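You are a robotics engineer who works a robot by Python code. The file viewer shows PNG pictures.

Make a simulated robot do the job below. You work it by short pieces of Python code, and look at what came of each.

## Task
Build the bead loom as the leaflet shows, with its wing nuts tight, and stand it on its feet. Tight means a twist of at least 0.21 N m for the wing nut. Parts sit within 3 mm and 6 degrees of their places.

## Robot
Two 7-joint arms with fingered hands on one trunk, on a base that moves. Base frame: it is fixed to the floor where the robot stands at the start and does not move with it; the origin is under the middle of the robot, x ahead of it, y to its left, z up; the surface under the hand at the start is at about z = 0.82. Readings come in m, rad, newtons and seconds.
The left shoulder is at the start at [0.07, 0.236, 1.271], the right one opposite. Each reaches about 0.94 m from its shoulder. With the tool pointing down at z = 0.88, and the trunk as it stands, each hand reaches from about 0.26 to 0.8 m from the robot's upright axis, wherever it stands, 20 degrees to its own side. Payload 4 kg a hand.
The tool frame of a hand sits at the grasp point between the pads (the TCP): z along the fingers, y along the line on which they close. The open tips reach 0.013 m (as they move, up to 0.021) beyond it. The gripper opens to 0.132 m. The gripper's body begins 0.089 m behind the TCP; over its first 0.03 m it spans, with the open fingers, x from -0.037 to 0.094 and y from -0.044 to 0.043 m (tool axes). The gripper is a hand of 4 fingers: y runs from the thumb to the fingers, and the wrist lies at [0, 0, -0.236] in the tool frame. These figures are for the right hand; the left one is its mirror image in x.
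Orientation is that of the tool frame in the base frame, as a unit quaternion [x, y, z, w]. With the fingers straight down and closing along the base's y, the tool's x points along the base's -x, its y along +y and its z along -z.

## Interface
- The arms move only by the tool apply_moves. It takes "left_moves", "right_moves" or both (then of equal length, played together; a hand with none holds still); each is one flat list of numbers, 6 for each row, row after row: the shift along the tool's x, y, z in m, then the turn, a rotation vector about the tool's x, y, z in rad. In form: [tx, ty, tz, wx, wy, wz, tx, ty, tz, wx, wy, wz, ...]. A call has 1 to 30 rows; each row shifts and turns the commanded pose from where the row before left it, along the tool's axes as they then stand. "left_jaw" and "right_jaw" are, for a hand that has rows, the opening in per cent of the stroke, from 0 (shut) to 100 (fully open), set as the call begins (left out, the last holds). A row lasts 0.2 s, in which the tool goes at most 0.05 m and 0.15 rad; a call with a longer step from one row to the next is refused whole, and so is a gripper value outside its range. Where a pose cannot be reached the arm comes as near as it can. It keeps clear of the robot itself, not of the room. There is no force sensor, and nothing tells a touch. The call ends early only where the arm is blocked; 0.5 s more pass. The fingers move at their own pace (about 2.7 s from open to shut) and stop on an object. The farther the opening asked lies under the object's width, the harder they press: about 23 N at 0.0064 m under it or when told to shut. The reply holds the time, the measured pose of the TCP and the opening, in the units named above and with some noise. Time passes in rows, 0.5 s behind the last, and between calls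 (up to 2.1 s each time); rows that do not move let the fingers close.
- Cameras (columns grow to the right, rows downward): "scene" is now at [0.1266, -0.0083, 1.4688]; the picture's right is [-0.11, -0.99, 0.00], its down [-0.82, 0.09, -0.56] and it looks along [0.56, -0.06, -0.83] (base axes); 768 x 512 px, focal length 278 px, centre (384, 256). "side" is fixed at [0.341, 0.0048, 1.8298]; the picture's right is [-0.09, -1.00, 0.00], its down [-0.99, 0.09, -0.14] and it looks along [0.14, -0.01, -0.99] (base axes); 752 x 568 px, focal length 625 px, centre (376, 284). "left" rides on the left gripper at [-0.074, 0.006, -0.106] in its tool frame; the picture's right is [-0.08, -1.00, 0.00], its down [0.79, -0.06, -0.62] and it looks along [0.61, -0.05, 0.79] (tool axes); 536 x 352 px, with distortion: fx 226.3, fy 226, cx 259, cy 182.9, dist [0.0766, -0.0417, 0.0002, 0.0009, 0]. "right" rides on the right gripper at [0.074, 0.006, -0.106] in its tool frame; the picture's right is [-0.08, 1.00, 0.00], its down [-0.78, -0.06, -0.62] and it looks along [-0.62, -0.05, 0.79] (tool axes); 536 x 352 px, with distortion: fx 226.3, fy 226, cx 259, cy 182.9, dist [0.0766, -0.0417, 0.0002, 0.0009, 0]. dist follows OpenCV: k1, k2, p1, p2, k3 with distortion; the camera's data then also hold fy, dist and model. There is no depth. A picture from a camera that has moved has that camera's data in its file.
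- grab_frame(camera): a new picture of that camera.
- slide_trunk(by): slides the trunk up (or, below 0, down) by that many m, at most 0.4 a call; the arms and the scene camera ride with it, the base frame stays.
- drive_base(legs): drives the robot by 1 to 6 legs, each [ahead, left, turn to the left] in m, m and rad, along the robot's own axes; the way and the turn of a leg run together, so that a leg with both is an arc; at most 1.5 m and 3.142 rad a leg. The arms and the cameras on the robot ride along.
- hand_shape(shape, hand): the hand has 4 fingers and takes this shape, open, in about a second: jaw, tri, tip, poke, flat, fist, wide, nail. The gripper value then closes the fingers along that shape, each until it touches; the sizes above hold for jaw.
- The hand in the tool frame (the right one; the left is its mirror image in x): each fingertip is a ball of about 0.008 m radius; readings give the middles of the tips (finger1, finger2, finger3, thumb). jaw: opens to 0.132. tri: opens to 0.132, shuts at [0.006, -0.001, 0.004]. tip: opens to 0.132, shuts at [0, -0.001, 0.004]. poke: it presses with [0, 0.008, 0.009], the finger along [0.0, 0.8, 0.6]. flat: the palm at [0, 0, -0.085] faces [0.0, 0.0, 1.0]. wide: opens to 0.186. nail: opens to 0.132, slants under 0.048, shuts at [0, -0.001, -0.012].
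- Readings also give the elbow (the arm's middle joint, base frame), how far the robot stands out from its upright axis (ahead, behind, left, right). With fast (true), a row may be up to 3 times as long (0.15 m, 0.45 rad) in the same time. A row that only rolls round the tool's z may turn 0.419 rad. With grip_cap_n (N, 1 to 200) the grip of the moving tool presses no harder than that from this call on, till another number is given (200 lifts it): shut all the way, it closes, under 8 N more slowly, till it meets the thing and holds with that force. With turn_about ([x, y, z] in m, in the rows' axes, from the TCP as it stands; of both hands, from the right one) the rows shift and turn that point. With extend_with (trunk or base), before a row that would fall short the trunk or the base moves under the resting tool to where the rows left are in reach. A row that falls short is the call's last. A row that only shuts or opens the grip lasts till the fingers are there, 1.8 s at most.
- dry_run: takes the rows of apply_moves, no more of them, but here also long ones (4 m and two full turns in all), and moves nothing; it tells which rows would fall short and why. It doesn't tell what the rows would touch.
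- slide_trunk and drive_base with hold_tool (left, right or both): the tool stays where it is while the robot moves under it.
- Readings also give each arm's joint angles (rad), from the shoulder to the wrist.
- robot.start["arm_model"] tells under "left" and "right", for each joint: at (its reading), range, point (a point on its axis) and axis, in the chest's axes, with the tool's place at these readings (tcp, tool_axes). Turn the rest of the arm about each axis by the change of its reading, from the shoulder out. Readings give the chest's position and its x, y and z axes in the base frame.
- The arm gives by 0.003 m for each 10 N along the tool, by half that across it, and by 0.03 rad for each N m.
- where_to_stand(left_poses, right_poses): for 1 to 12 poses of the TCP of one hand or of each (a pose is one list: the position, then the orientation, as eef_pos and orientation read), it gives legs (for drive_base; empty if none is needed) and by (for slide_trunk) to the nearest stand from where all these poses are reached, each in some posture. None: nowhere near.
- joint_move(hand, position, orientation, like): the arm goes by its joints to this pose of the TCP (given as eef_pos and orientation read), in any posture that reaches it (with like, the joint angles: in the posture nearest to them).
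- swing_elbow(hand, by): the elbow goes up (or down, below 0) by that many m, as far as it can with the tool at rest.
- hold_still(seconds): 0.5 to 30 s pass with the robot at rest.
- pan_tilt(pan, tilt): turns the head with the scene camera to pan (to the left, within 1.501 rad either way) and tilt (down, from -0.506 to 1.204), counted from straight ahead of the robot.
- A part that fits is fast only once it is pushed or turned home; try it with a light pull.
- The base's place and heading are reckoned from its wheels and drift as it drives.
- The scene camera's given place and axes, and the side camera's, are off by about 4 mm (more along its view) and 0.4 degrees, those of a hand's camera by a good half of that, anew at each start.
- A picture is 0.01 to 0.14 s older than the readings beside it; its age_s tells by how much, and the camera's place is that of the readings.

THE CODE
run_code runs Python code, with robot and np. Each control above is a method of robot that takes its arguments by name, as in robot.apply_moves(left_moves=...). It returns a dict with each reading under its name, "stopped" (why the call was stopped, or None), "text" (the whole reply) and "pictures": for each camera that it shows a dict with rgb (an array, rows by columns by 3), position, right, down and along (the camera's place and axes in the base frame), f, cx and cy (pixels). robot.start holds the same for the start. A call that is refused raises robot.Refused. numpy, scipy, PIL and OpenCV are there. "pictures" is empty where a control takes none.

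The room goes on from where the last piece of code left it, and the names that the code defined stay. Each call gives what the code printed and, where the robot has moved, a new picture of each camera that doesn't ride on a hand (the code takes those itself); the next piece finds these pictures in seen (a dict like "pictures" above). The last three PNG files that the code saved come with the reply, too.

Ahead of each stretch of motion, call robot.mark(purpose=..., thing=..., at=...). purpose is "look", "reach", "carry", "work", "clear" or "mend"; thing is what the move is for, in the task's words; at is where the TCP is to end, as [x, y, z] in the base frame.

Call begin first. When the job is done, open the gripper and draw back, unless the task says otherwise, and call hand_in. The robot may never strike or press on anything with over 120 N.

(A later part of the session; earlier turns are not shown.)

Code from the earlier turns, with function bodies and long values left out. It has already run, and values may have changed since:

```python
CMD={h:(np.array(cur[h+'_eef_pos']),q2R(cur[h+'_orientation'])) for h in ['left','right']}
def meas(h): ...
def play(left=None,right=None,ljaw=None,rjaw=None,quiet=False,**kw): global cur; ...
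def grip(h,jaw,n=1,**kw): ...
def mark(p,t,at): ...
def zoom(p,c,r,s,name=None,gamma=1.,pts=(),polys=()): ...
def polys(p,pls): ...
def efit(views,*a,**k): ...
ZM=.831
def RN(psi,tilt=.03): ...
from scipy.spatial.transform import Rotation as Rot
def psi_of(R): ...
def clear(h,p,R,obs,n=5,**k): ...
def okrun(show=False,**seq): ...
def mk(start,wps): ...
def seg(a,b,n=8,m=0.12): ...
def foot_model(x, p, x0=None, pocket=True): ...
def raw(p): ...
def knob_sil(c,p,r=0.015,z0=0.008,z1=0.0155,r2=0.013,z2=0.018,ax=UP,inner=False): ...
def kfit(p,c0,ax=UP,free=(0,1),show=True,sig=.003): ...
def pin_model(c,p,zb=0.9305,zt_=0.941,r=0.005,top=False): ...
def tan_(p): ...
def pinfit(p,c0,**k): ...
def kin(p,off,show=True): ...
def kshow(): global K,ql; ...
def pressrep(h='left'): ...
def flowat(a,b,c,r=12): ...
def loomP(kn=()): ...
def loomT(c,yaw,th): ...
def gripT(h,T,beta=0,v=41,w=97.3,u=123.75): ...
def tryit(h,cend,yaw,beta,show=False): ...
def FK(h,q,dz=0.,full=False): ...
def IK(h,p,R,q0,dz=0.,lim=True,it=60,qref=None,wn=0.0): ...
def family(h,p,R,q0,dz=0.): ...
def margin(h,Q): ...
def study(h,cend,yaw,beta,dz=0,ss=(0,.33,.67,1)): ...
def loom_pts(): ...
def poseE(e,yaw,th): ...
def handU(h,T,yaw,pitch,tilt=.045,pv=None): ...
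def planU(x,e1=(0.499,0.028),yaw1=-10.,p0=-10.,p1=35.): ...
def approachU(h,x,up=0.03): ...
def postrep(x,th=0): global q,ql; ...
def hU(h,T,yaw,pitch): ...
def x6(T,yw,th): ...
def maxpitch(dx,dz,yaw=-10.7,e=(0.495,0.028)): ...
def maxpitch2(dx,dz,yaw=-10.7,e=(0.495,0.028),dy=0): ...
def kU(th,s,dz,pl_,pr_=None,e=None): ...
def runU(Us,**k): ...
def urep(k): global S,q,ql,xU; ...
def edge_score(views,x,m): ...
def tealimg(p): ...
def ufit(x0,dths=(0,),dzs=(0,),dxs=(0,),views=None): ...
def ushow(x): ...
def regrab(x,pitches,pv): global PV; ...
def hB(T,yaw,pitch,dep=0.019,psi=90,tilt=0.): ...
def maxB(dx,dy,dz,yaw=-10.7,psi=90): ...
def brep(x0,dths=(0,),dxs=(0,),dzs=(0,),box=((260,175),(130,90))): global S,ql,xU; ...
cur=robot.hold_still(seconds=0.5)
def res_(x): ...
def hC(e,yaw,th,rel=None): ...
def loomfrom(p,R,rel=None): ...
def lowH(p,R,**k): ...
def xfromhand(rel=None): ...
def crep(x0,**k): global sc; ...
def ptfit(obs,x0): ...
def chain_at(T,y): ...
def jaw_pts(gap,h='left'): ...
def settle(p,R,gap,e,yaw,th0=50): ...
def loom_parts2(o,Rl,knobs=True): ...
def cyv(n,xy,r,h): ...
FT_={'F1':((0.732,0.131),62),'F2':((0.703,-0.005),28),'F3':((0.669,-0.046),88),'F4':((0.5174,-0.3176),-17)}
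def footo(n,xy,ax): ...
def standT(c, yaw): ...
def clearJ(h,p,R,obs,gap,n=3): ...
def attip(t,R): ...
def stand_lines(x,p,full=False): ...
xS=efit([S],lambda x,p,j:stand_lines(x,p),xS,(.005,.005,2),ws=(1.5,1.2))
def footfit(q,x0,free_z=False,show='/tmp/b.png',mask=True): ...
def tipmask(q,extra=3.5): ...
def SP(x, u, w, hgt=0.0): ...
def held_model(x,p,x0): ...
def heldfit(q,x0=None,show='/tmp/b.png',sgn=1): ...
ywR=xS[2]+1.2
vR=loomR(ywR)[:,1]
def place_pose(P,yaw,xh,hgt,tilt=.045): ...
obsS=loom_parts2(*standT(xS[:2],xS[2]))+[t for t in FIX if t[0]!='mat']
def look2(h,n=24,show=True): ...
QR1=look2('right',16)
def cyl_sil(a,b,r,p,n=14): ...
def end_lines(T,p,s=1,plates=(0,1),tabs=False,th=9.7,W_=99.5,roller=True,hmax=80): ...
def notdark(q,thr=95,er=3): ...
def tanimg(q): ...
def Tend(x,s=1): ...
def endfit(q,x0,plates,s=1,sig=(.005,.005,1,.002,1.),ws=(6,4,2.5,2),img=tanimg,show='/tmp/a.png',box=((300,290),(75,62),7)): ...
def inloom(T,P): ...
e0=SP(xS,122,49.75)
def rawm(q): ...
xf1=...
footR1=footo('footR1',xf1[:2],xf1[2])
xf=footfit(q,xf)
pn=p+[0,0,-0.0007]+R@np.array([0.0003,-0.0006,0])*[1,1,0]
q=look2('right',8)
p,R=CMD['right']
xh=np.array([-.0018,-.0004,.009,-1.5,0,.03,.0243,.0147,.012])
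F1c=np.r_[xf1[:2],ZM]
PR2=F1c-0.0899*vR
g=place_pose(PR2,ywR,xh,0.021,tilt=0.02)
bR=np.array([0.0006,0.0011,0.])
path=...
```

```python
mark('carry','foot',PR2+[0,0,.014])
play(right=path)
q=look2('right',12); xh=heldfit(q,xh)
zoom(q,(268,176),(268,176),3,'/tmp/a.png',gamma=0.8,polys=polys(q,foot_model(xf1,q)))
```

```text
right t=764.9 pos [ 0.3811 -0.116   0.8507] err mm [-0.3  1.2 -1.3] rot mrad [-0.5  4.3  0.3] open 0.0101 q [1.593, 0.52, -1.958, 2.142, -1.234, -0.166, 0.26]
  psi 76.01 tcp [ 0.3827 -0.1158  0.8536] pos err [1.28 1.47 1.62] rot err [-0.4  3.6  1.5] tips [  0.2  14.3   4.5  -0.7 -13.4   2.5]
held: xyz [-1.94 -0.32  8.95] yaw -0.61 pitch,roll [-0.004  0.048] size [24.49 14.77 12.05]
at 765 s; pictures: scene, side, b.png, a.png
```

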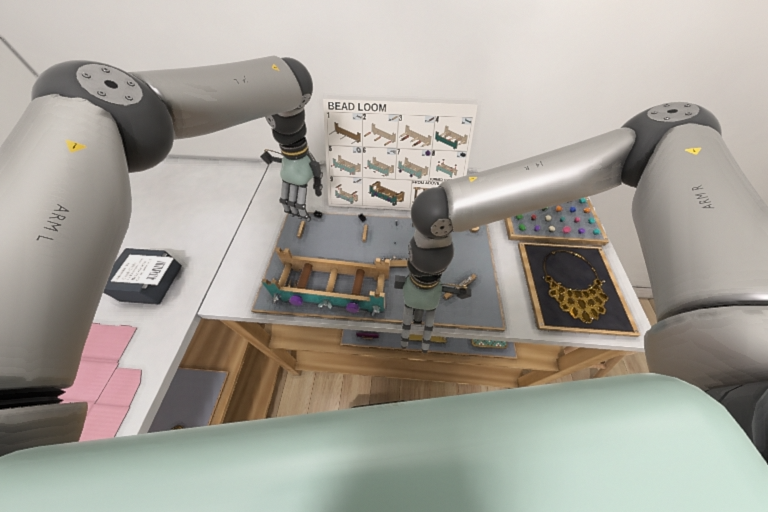

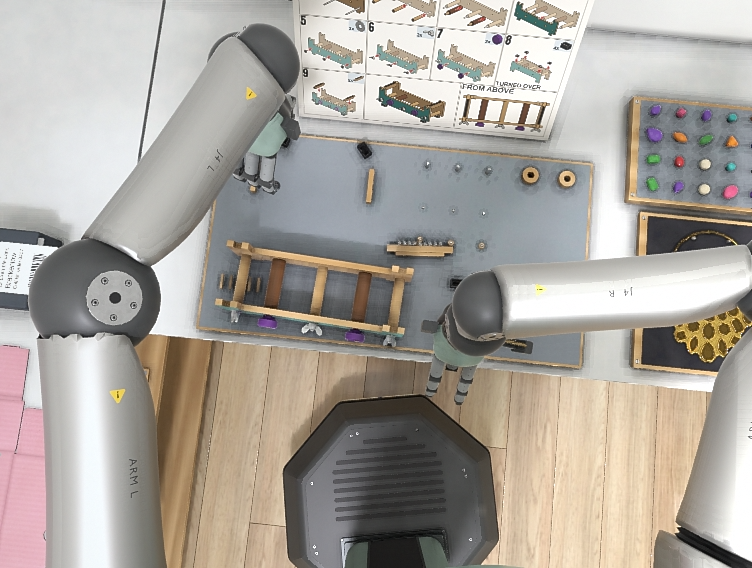

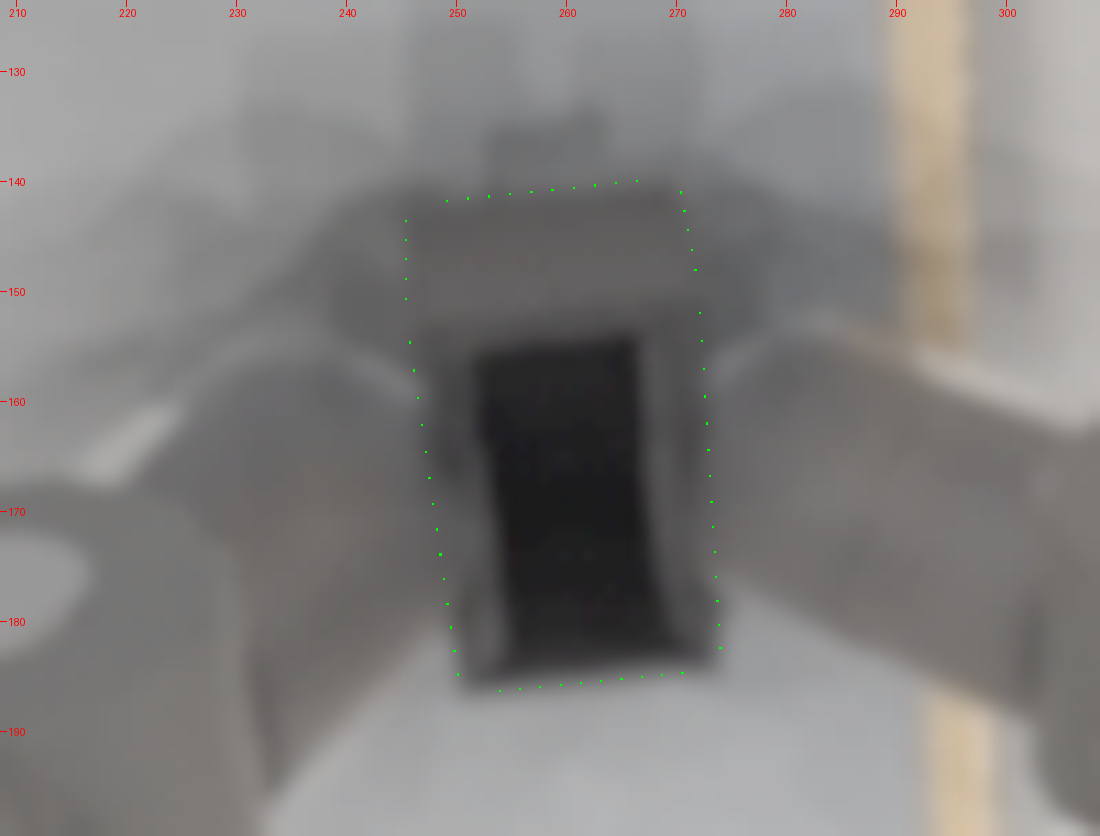

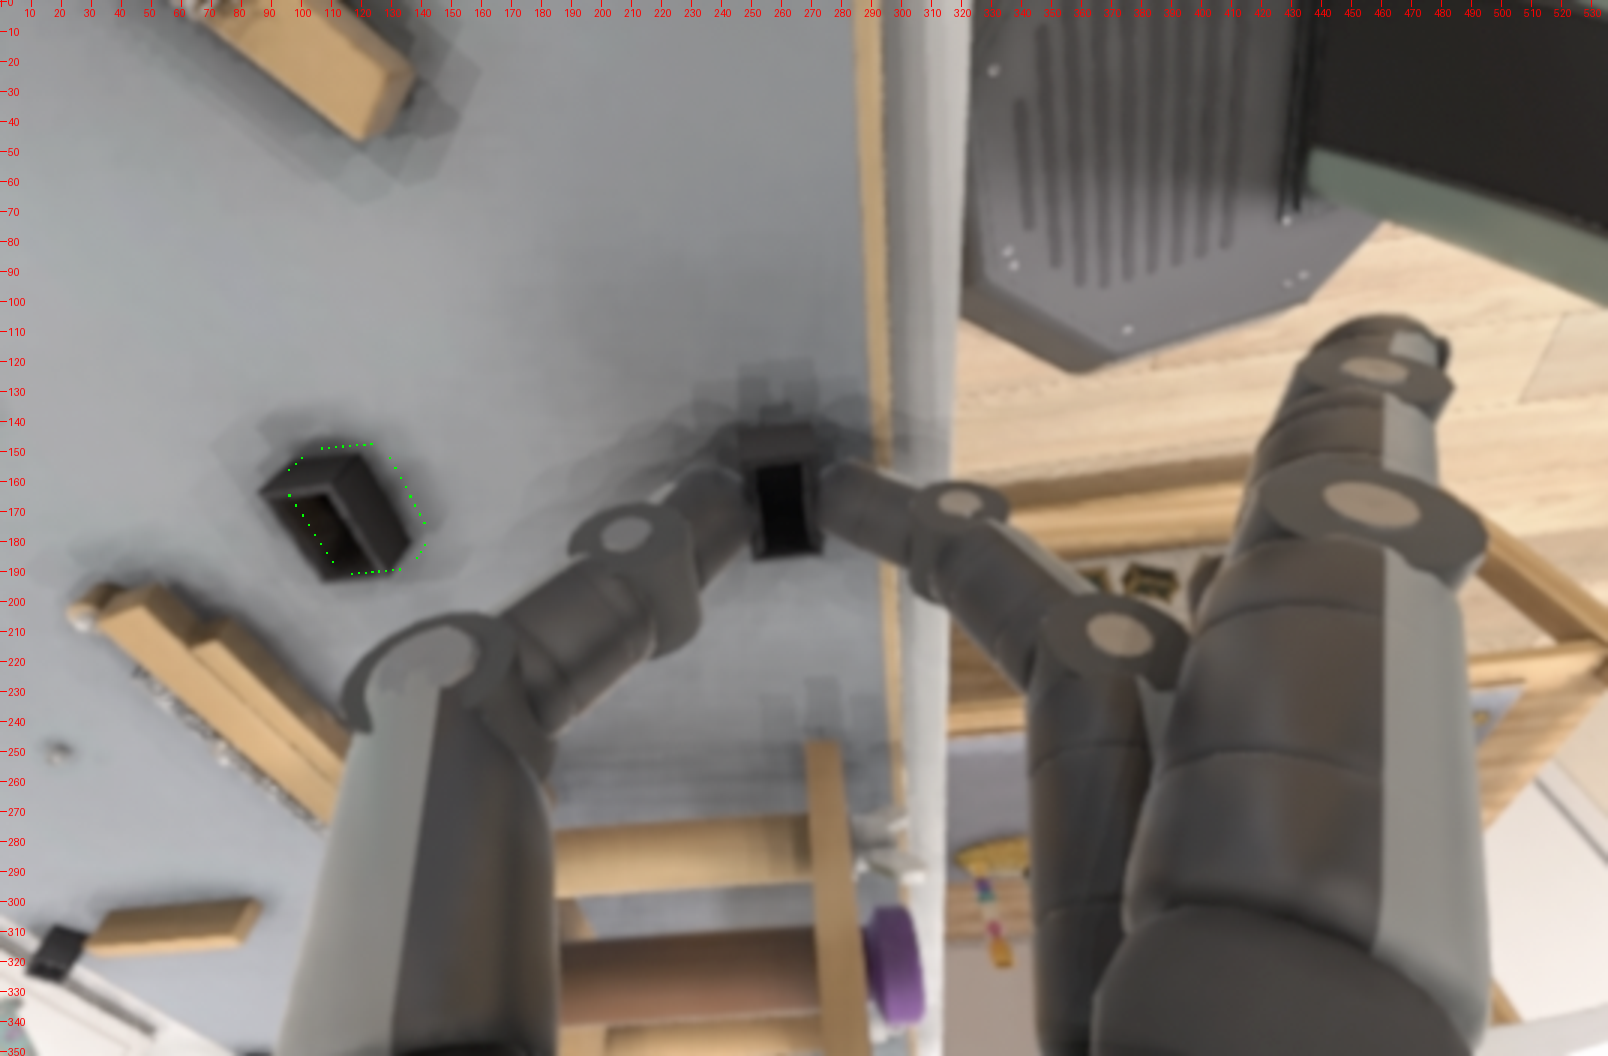

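```python
Q2=look2('right',16); E2=meas('right')
def pert(p,d,m):
    """returns a map of world points that mimics moving the camera by d (world) and m (mount: tool-frame shift, rot)"""
    Rt=p['tool'][1]; C=p['position']; dt=d[:3]+Rt@m[:3]; Rm=Rot.from_rotvec(d[3:6]+Rt@m[3:6]).as_matrix(); tc=p['tool'][0]
    dt=dt+np.cross(d[3:6],C-tc)
    return lambda X:C+(np.asarray(X)-C-dt)@Rm
def footimg(q):
    p=raw(q); p['mask']=tipmask(q,1.5); return p
def flatfoot(c,yaw,size,p,ref=None):
    x=np.r_[c[:2],yaw,size]; return foot_model(x,p,x if ref is None else np.r_[ref[:3],size])
def pairfit(pics,plates,f1,xe0,held,s=1,m0=None,msig=(.002,.002,.003,.003,.003,.003),ws=(8,5,3,2.5,2),d0=None):
    n=len(pics); V=[]
    for p in pics: V+=[tanimg(p),footimg(p)]
    x0=np.r_[xe0[:3],9.3,99.5, f1[:3], .024,.0145,.012, m0 if m0 is not None else np.zeros(6), np.zeros(6*n) if d0 is None else d0]
    sig=np.r_[.005,.005,.5,.6,.6, .003,.003,3, .0006,.0006,.0003, msig, np.tile([.0006,.0006,.0008,.0015,.0015,.0015],n)]
    def m(x,p,j):
        f=pert(p,x[17+6*(j//2):23+6*(j//2)],x[11:17])
        if j%2==0: L=end_lines(Tend([x[0],x[1],x[2],0],s),p,s,plates[j//2],th=x[3],W_=x[4])
        else: L=flatfoot(x[5:7],x[7],x[8:11],p,f1)
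        return [f(a) for a in L]
    x=efit(V,m,x0,sig,ws=ws,verbose=False)
    return x,m
m0=np.array([-0.0022,0,0.003,0,0,0])
xb,mb=pairfit([QR1,Q2],[(0,),(1,)],xf1,[e0[0]+.0005,e0[1]+.002,xS[2]],None,m0=m0)
np.set_printoptions(suppress=True,linewidth=160)
print(xb[:11].round(5)); print('mount',(xb[11:17]*1e3).round(2)); print((xb[17:].reshape(-1,6)*1e3).round(2))
zoom(Q2,(200,245),(125,107),5,'/tmp/a.png',gamma=0.8,polys=polys(Q2,mb(xb,Q2,2)+mb(xb,Q2,3)))
zoom(QR1,(290,240),(75,112),5,'/tmp/b.png',gamma=0.8,polys=polys(QR1,mb(xb,QR1,0)+mb(xb,QR1,1)))
```

```text
psi 76.01 tcp [ 0.3827 -0.1158  0.8536] pos err [1.28 1.47 1.62] rot err [-0.4  3.6  1.5] tips [  0.2  14.3   4.5  -0.7 -13.4   2.5]
[  0.4435  -0.0325 -13.6397   8.9186  97.5824   0.4707  -0.1341  77.1878   0.0229   0.0141   0.0118]
mount [-2.38 -0.05  5.97  1.82 -4.33  1.66]
[[ 0.34  0.58  0.35  4.95 -0.42 -0.  ]
 [-0.37 -0.51 -0.55 -1.11 -0.07 -0.32]]
at 765 s; pictures: a.png, b.png
```

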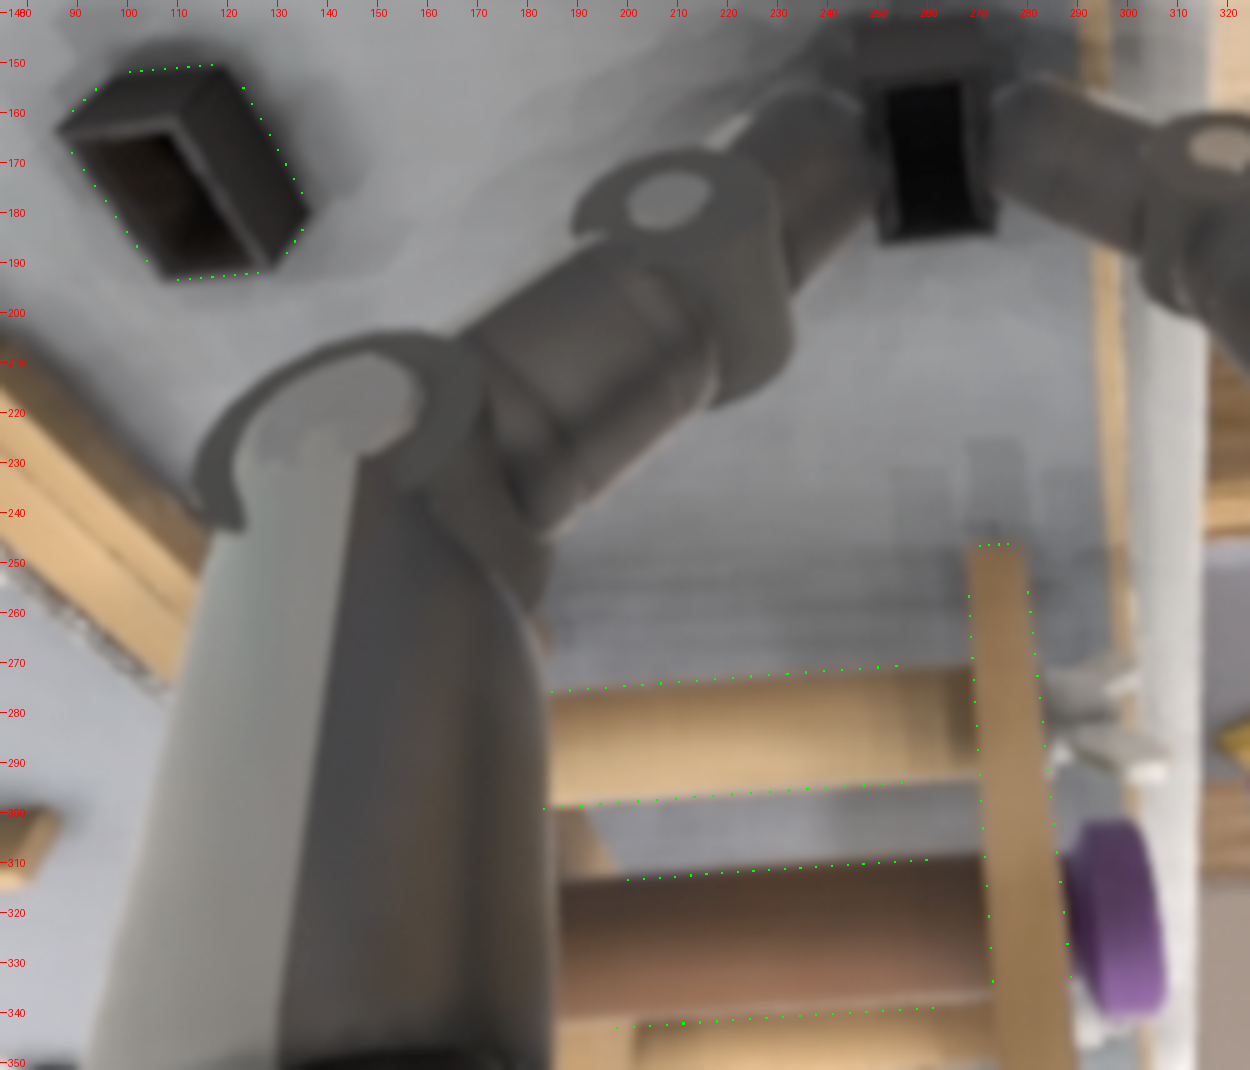

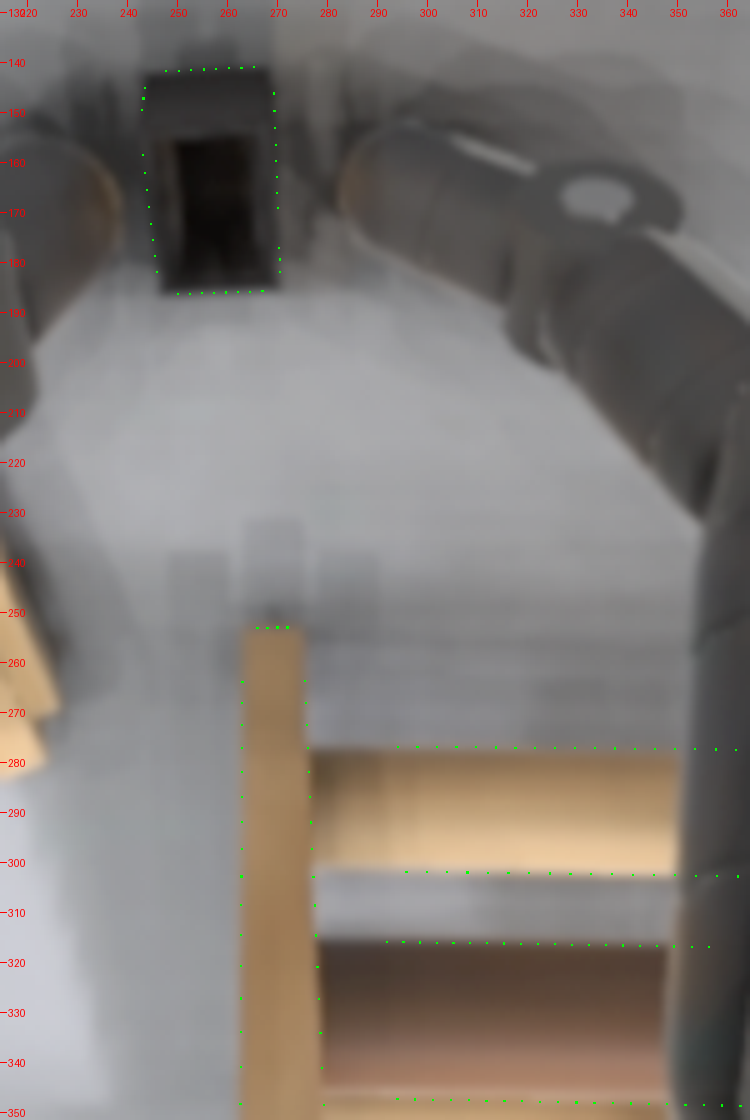

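```python
def unpert(p,d,m,X,scale=1.):
    Rt=p['tool'][1]; C=p['position']; dt=d[:3]+Rt@m[:3]+np.cross(d[3:6],C-p['tool'][0]); Rm=Rot.from_rotvec(d[3:6]+Rt@m[3:6]).as_matrix()
    return C+dt+scale*(Rm@(np.asarray(X)-C))
def pairrep(xb,Q,j,xh,s=1):
    T=Tend([xb[0],xb[1],xb[2],0],s); d=xb[17+6*j:23+6*j]; m=xb[11:17]; t,R=Q['tool']
    sc_=xb[8]/xh[6]; c=unpert(Q,d,m,t+R@xh[:3],sc_); Rf=R@Rot.from_euler('zyx',[np.radians(xh[3]),xh[4],xh[5]]).as_matrix()
    a=unpert(Q,d,m,t+R@xh[:3]+Rf[:,0]*.01,sc_)-c
    f1=inloom(T,np.r_[xb[5:7],ZM+.006]); f2=inloom(T,c)
    dv=np.r_[xb[5:7],0]-c
    print('foot1',f1,'yaw',round(xb[7],2),'| held',f2,'yaw',round(np.degrees(np.arctan2(a[1],a[0]))%180,2),'| plates',round(xb[4]-xb[3],2),'feet',round(np.linalg.norm(dv[:2])*1e3,2),'line yaw',round(np.degrees(np.arctan2(dv[1],dv[0])),2),'roll',round(Rf[2,1],3))
    return c
xh=heldfit(Q2,xh,show=None)
c2=pairrep(xb,Q2,1,xh)
# variants: stiffer yaw/roll noise, other start
for msig in [(.002,.002,.003,.003,.003,.003),(.004,.004,.006,.004,.004,.004),(.001,.001,.001,.001,.001,.001)]:
    xb_,_=pairfit([QR1,Q2],[(0,),(1,)],xf1,xb[:3],None,m0=np.array([-0.0025,0,0.005,0,0,0]),msig=msig,ws=(4,3,2.5,2))
    print(xb_[3:5].round(2),(xb_[8:17]*1e3).round(1)); pairrep(xb_,Q2,1,xh)
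```

```text
held: xyz [-1.93 -0.37  8.94] yaw -0.08 pitch,roll [-0.006  0.065] size [24.51 14.78 12.06]
foot1 [214.32 -26.    -0.62] yaw 77.19 | held [218.16 -16.8   89.22] yaw 75.98 | plates 88.66 feet 89.92 line yaw -11.19 roll -0.041
[ 8.92 97.57] [22.9 14.2 11.8 -2.4 -0.1  6.1  2.1 -4.7  1.6]
foot1 [214.38 -26.    -0.53] yaw 77.23 | held [218.11 -16.82  89.31] yaw 75.99 | plates 88.65 feet 89.91 line yaw -11.18 roll -0.041
[ 8.89 97.39] [22.8 14.1 11.8 -2.4 -0.2  6.5  2.6 -6.3  2.7]
foot1 [214.26 -26.    -0.51] yaw 77.11 | held [217.93 -16.92  89.17] yaw 75.93 | plates 88.5 feet 89.75 line yaw -11.25 roll -0.041
[ 8.95 97.96] [22.9 14.2 11.8 -2.5 -0.1  5.2  0.4 -0.6  0.1]
foot1 [214.51 -26.    -0.67] yaw 77.3 | held [218.49 -16.52  89.51] yaw 76.07 | plates 89.01 feet 90.27 line yaw -11.1 roll -0.041
at 765 s; pictures: none, as the robot has not moved
```

```python
def shift_held(h,xh,du,dw,dyaw,z,yawL,tilt):
    p,R=CMD[h]; Rl_=standT((0,0),yawL)[1]; c=p+R@xh[:3]+(Rl_[:,0]*du+Rl_[:,2]*dw)*1e-3
    Rn=RN(psi_of(R)+dyaw,tilt); pn=c-Rn@xh[:3]; pn[2]=z; return pn,Rn
g=shift_held('right',xh,-1.2,-1.2,1.2,0.8456,xb[2],0.05)
path=mk(CMD['right'],[(*g,0.003,0.02)])
play(right=path)
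Q3=look2('right',16); xh=heldfit(Q3,xh)
d0=np.r_[xb[17:],np.zeros(6)]
xb3,mb=pairfit([QR1,Q2,Q3],[(0,),(1,),(1,)],xf1,xb[:3],None,m0=np.array([-0.0025,0,0.005,0,0,0]),ws=(5,3,2.5,2))
print(xb3[3:5].round(2),(xb3[8:17]*1e3).round(1)); print((xb3[17:].reshape(-1,6)*1e3).round(2)); c2=pairrep(xb3,Q3,2,xh)
zoom(Q3,(200,245),(125,107),5,'/tmp/a.png',gamma=0.8,polys=polys(Q3,mb(xb3,Q3,4)+mb(xb3,Q3,5)))
```

```text
right t=766.0 pos [ 0.3827 -0.1161  0.8466] err mm [-0.5  0.3  1. ] rot mrad [-1.9 -5.7  5. ] open 0.0101 q [1.58, 0.518, -1.962, 2.11, -1.223, -0.148, 0.206]
  psi 77.37 tcp [ 0.3836 -0.1169  0.845 ] pos err [ 0.39 -0.44 -0.57] rot err [-3.  -3.5  4.5] tips [  0.2  14.3   4.5  -0.7 -13.4   2.5]
held: xyz [-2.04 -0.39  8.96] yaw -0.25 pitch,roll [-0.005  0.058] size [24.43 14.8  12.04]
[ 9.12 97.86] [22.9 14.2 11.9 -2.3 -0.   5.6  3.8 -7.4  0.9]
[[ 0.16  0.26  0.11  1.88  0.41 -0.29]
 [-0.68 -0.72 -1.13 -1.48  0.35 -0.63]
 [ 0.32  0.22  0.64  0.51 -4.53  0.74]]
foot1 [214.89 -26.    -0.55] yaw 77.24 | held [218.09 -23.99  87.7 ] yaw 77.61 | plates 88.75 feet 88.3 line yaw -11.47 roll -0.012
at 766 s; pictures: scene, side, b.png, a.png
```

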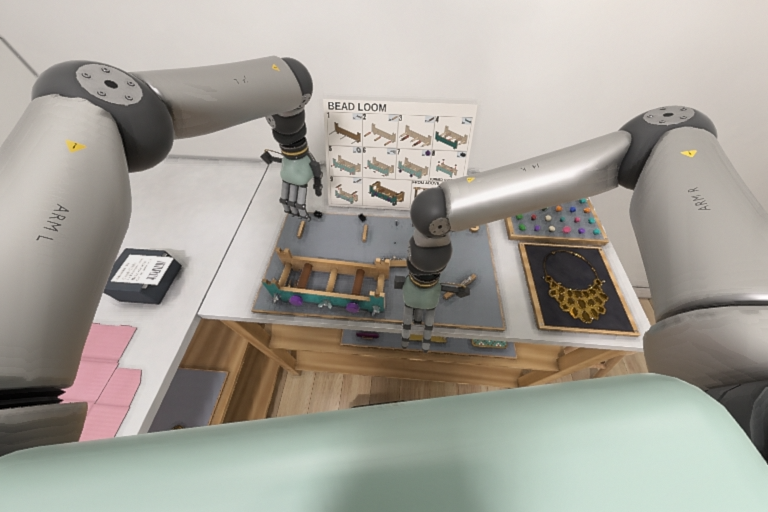

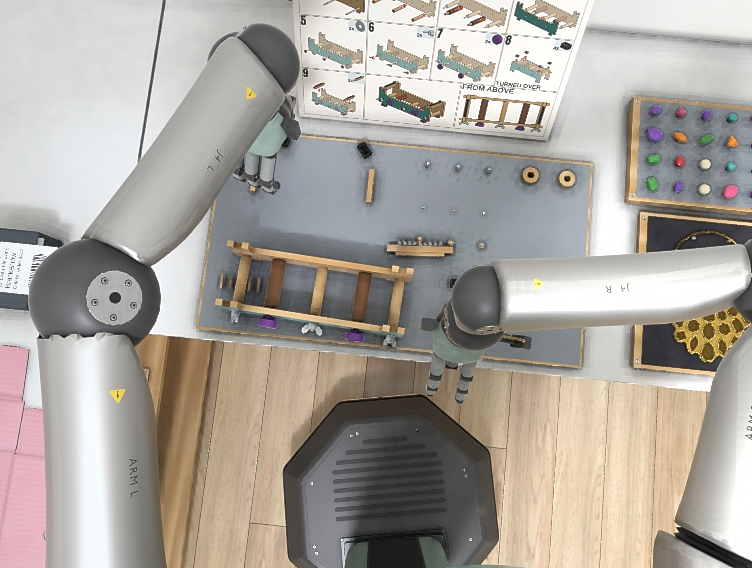

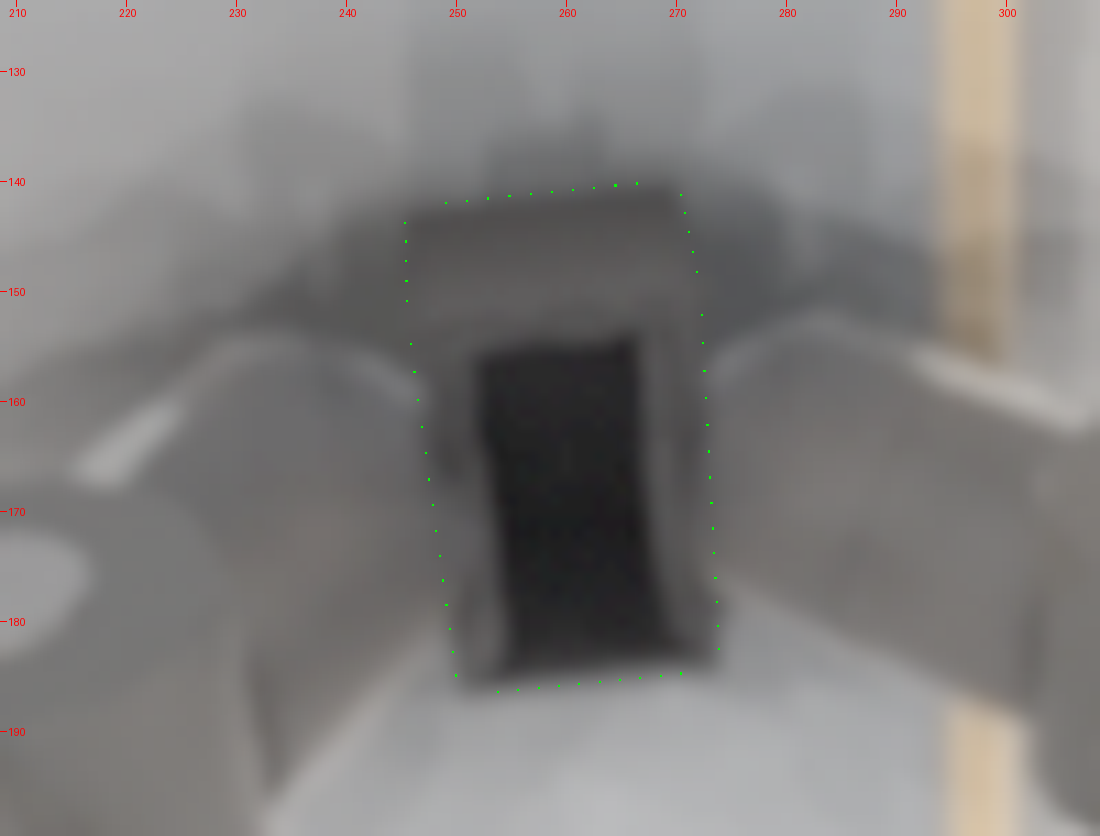

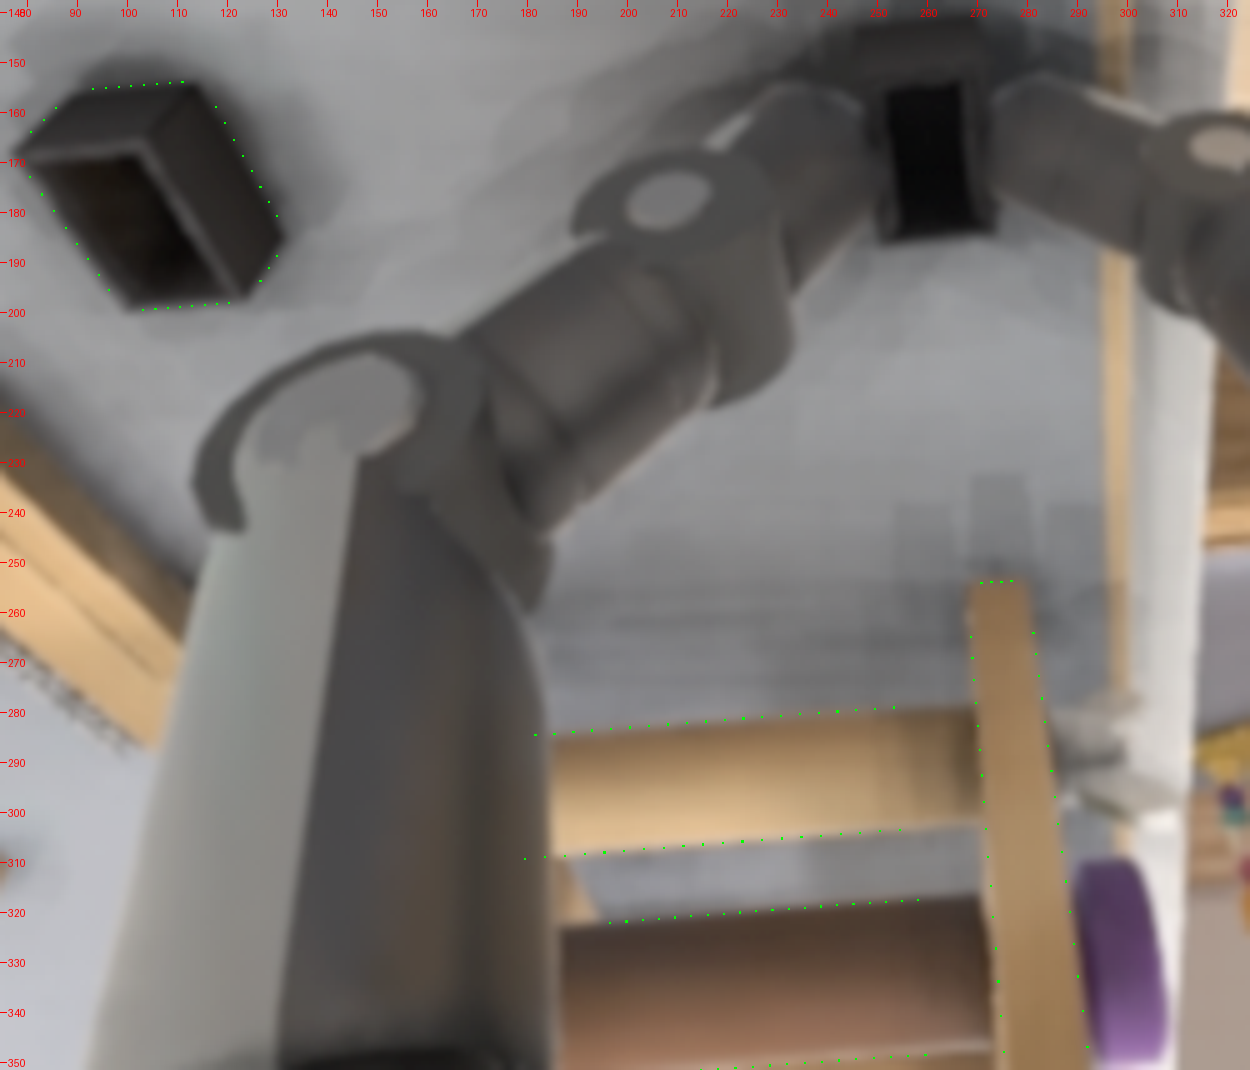

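```python
g=shift_held('right',xh,-0.6,0.45,-0.2,0.8442,xb[2],0.052)
play(right=[g])
Q4=look2('right',16); xh=heldfit(Q4,xh)
xb4,mb=pairfit([QR1,Q2,Q3,Q4],[(0,),(1,),(1,),(1,)],xf1,xb3[:3],None,m0=np.array([-0.0025,0,0.005,0,0,0]),ws=(5,3,2.5,2))
print(xb4[3:5].round(2),(xb4[8:17]*1e3).round(1)); print((xb4[17:].reshape(-1,6)*1e3).round(2)); c2=pairrep(xb4,Q4,3,xh)
```

```text
right t=766.4 pos [ 0.3828 -0.1161  0.8446] err mm [-0.1 -0.4  0.4] rot mrad [-4.3  1.1  5.8] open 0.0101 q [1.578, 0.518, -1.962, 2.101, -1.223, -0.138, 0.199]
  psi 77.38 tcp [ 0.3842 -0.1156  0.8452] pos err [1.32 0.12 1.03] rot err [-2.9  3.3  8.1] tips [  0.2  14.3   4.5   0.5 -13.3   3.1]
held: xyz [-2.08 -0.26  8.96] yaw -0.52 pitch,roll [-0.006  0.058] size [24.45 14.82 12.04]
[ 9.26 98.08] [22.9 14.2 11.9 -2.1  0.1  5.5  6.3 -8.1  0.9]
[[ 0.27  0.4   0.24  1.11  1.06 -0.46]
 [-0.66 -0.44 -1.26 -1.21  1.03 -1.2 ]
 [ 0.3   0.45  0.67 -0.04 -2.31  0.58]
 [-0.1  -0.44 -0.1   0.8  -2.27  0.65]]
foot1 [215.22 -26.    -0.51] yaw 77.35 | held [218.05 -24.35  87.92] yaw 77.87 | plates 88.82 feet 88.48 line yaw -11.67 roll -0.004
at 766 s; pictures: scene, side, b.png
```

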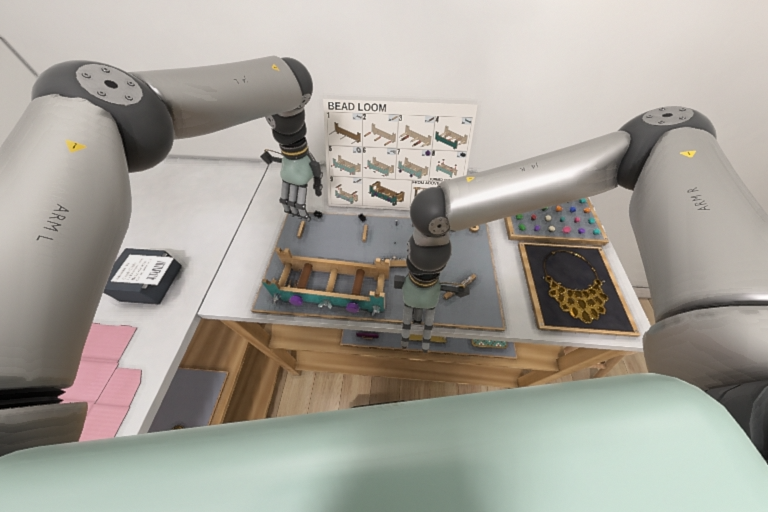

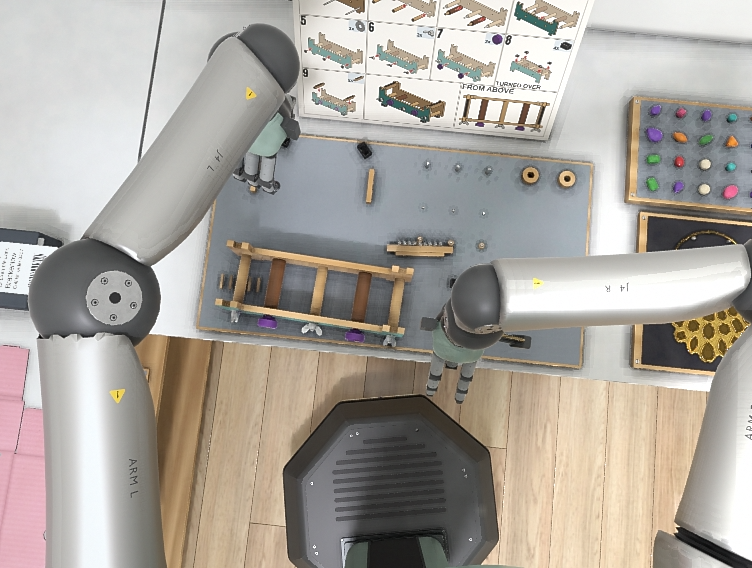

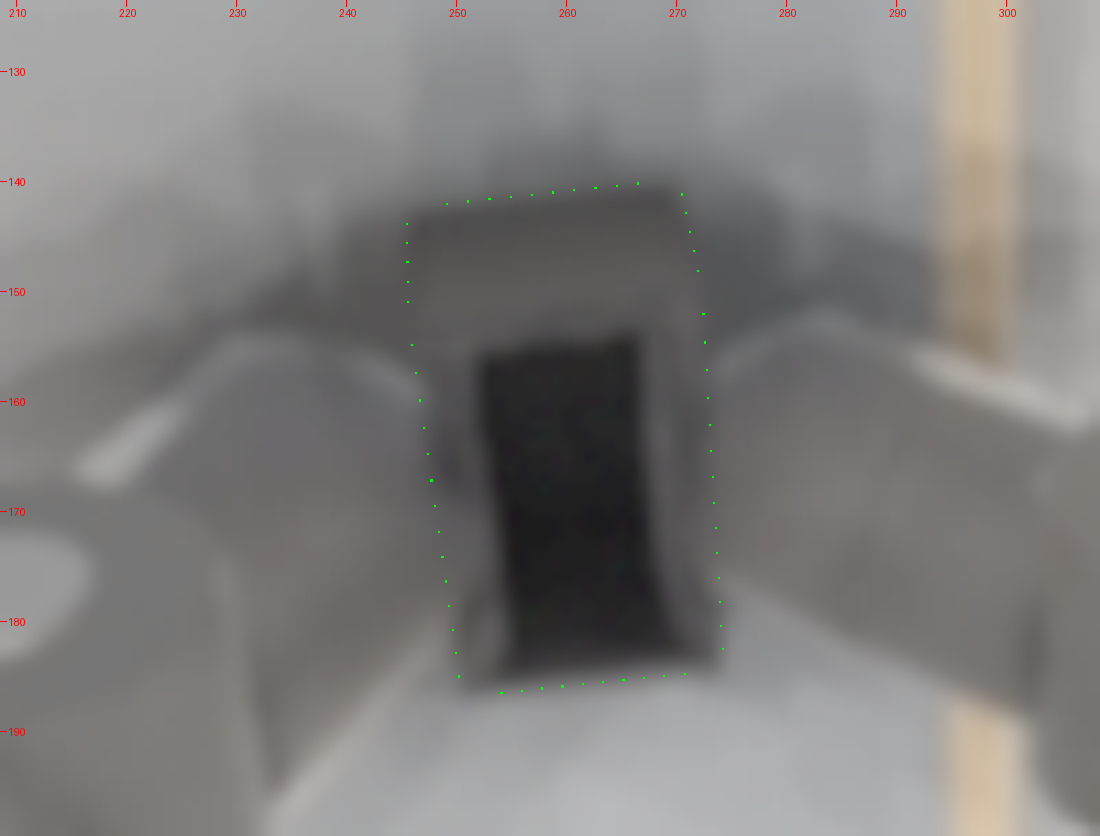

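```python
g=shift_held('right',xh,0,0.35,-0.2,0.8446,xb[2],0.052)
play(right=[g])
mark('clear','foot',g[0]+[0,0,.04])
grip('right',0.022)
Q5=look2('right',16)
xf2=footfit(Q5,[PR2[0]+.001,PR2[1],77.5,.0243,.0148,.012])
def pairfit2(pics,plates,feet,seen,xe0,s=1,m0=None,msig=(.002,.002,.003,.003,.003,.003),ws=(5,3,2.5,2)):
    n=len(pics); V=[]
    for p in pics: V+=[tanimg(p),footimg(p)]
    x0=np.r_[xe0[:3],9.1,98., feet[0][:3], .023,.0142,.012, m0, np.zeros(6*n), feet[1][:3]]
    sig=np.r_[.005,.005,.5,.4,.5, .003,.003,3, .0004,.0004,.0003, msig, np.tile([.0006,.0006,.0008,.002,.002,.002],n), .003,.003,3]
    def m(x,p,j):
        f=pert(p,x[17+6*(j//2):23+6*(j//2)],x[11:17]); L=[]
        if j%2==0: L=end_lines(Tend([x[0],x[1],x[2],0],s),p,s,plates[j//2],th=x[3],W_=x[4])
        else:
            if 0 in seen[j//2]: L+=flatfoot(x[5:7],x[7],x[8:11],p,feet[0])
            if 1 in seen[j//2]: L+=flatfoot(x[-3:-1],x[-1],x[8:11],p,feet[1])
        return [f(a) for a in L]
    x=efit(V,m,x0,sig,ws=ws,verbose=False)
    T=Tend([x[0],x[1],x[2],0],s); dv=x[5:7]-x[-3:-1]
    print('th,W',x[3:5].round(2),'size',(x[8:11]*1e3).round(2),'mount',(x[11:17]*1e3).round(1),'loom yaw',x[2].round(2))
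    print('foot1',inloom(T,np.r_[x[5:7],ZM+.006]),x[7].round(2),'foot2',inloom(T,np.r_[x[-3:-1],ZM+.006]),x[-1].round(2),'plates',round(x[4]-x[3],2),'feet',round(np.linalg.norm(dv)*1e3,2),'line yaw',round(np.degrees(np.arctan2(dv[1],dv[0])),2))
    return x,m
mR=np.array([-0.0023,0,0.0053,0,0,0])
xb5,mb=pairfit2([QR1,Q2,Q5],[(0,),(1,),(1,)],[xf1,xf2],[(0,),(0,),(0,1)],xb4[:3],m0=mR)
zoom(Q5,(200,245),(125,112),5,'/tmp/a.png',gamma=0.8,polys=polys(Q5,mb(xb5,Q5,4)+mb(xb5,Q5,5)))
```

```text
right t=766.9 pos [ 0.3824 -0.1156  0.8446] err mm [-0.1  0.   0. ] rot mrad [-4.4  1.2  2.1] open 0.0101 q [1.578, 0.517, -1.96, 2.103, -1.223, -0.141, 0.211]
right t=768.0 pos [ 0.3821 -0.1147  0.8442] err mm [-0.4  0.9 -0.4] rot mrad [0.2 4.9 0.8] open 0.0233 q [1.576, 0.518, -1.96, 2.103, -1.223, -0.14, 0.209]
  psi 76.87 tcp [ 0.382  -0.1154  0.8453] pos err [-0.51  0.25  0.74] rot err [-1.5  2.6  2.6] tips [  0.7  20.    4.8  -0.3 -18.5   3.4]
efit [ 0.3835 -0.114  76.4726  0.0243  0.0115  0.012 ] sd [  0.08   0.11 556.38   0.2    0.15   0.24] rms px 0.53
in tool [-1.69 -1.56  8.26] yaw - psi -0.39
th,W [ 9.06 97.76] size [22.86 14.17 11.86] mount [-2.3 -0.4  6.2  2.1 -8.2  0.6] loom yaw -13.64
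foot1 [214.89 -26.    -0.62] 77.3 foot2 [216.67 -26.    88.93] 75.62 plates 88.7 feet 89.58 line yaw -12.5
at 768 s; pictures: scene, side, b.png, a.png
```

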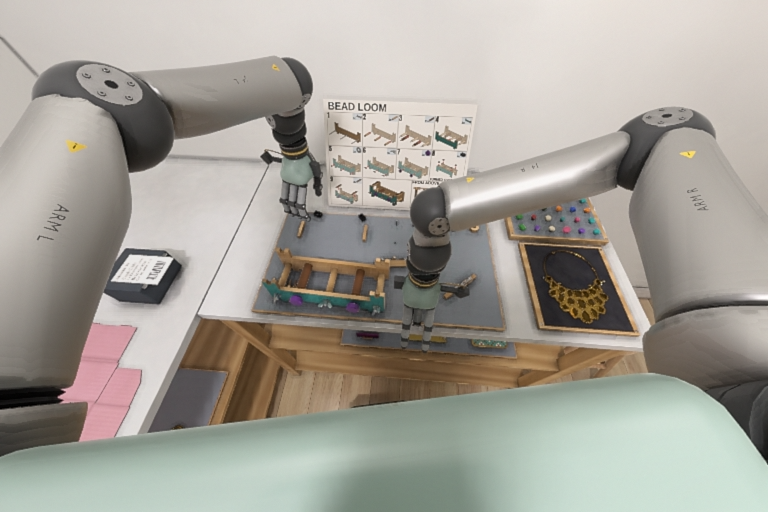

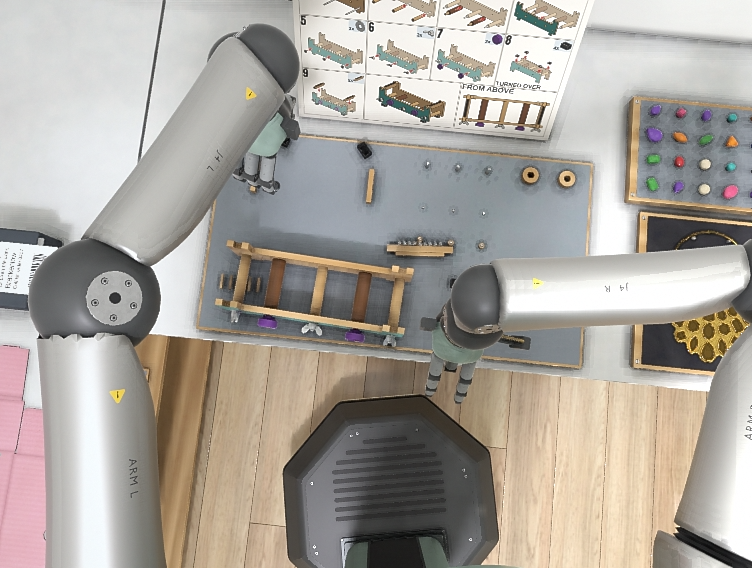

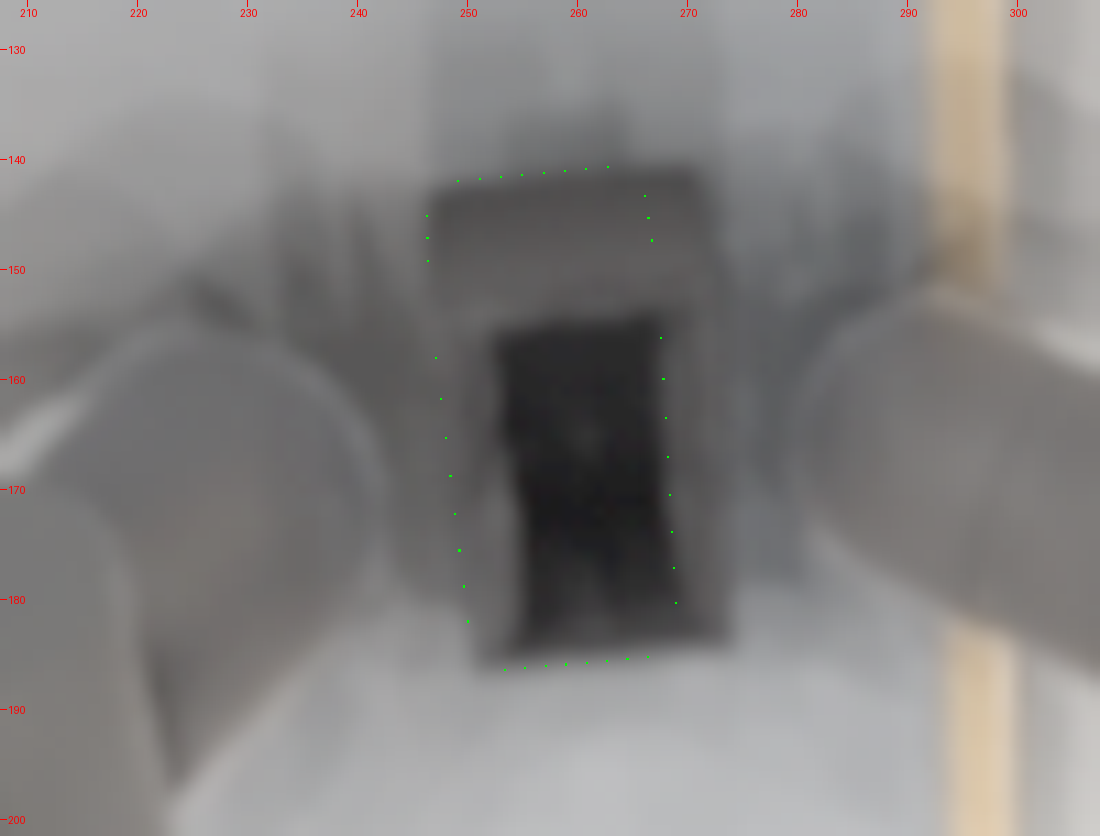

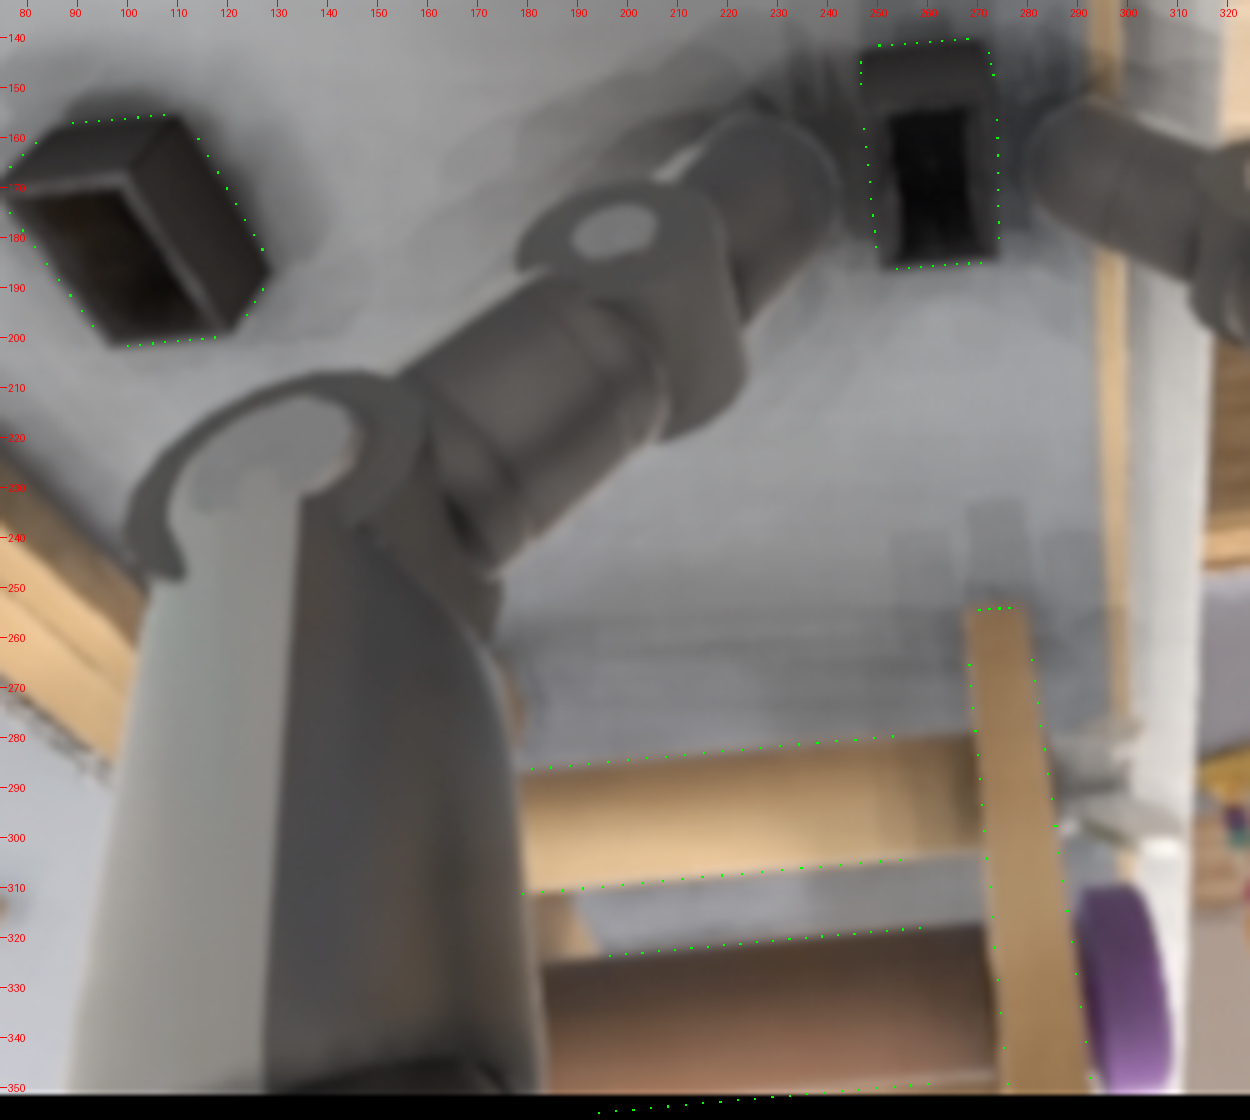

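```python
f=pert(Q5,xb5[29:35],xb5[11:17]); T=Tend([xb5[0],xb5[1],xb5[2],0])
Wp=lambda u,v,w:T[0]+T[1]@np.array([u,v,w])*1e-3
L=[seg(Wp(139.5,-18,xb5[3]),Wp(139.5,30,xb5[3]),20),seg(Wp(139.5,-18,xb5[3]),Wp(119,-18,xb5[3]),8),seg(Wp(119,-18,xb5[3]),Wp(119,-32,xb5[3]),6),seg(Wp(119,-32,xb5[3]),Wp(101,-32,xb5[3]),8),seg(Wp(101,-18,xb5[3]),Wp(101,-32,xb5[3]),6),seg(Wp(101,-18,xb5[3]),Wp(-100,-18,xb5[3]),60)]
zoom(Q5,(190,295),(35,45),12,'/tmp/a.png',gamma=0.8,polys=polys(Q5,[f(a) for a in L]))
zoom(Q5,(102,178),(36,30),16,'/tmp/b.png',gamma=0.45)
zoom(Q5,(260,163),(30,30),16,'/tmp/c.png',gamma=0.7,polys=polys(Q5,mb(xb5,Q5,5)))
```

```text
at 768 s; pictures: a.png, b.png, c.png
```

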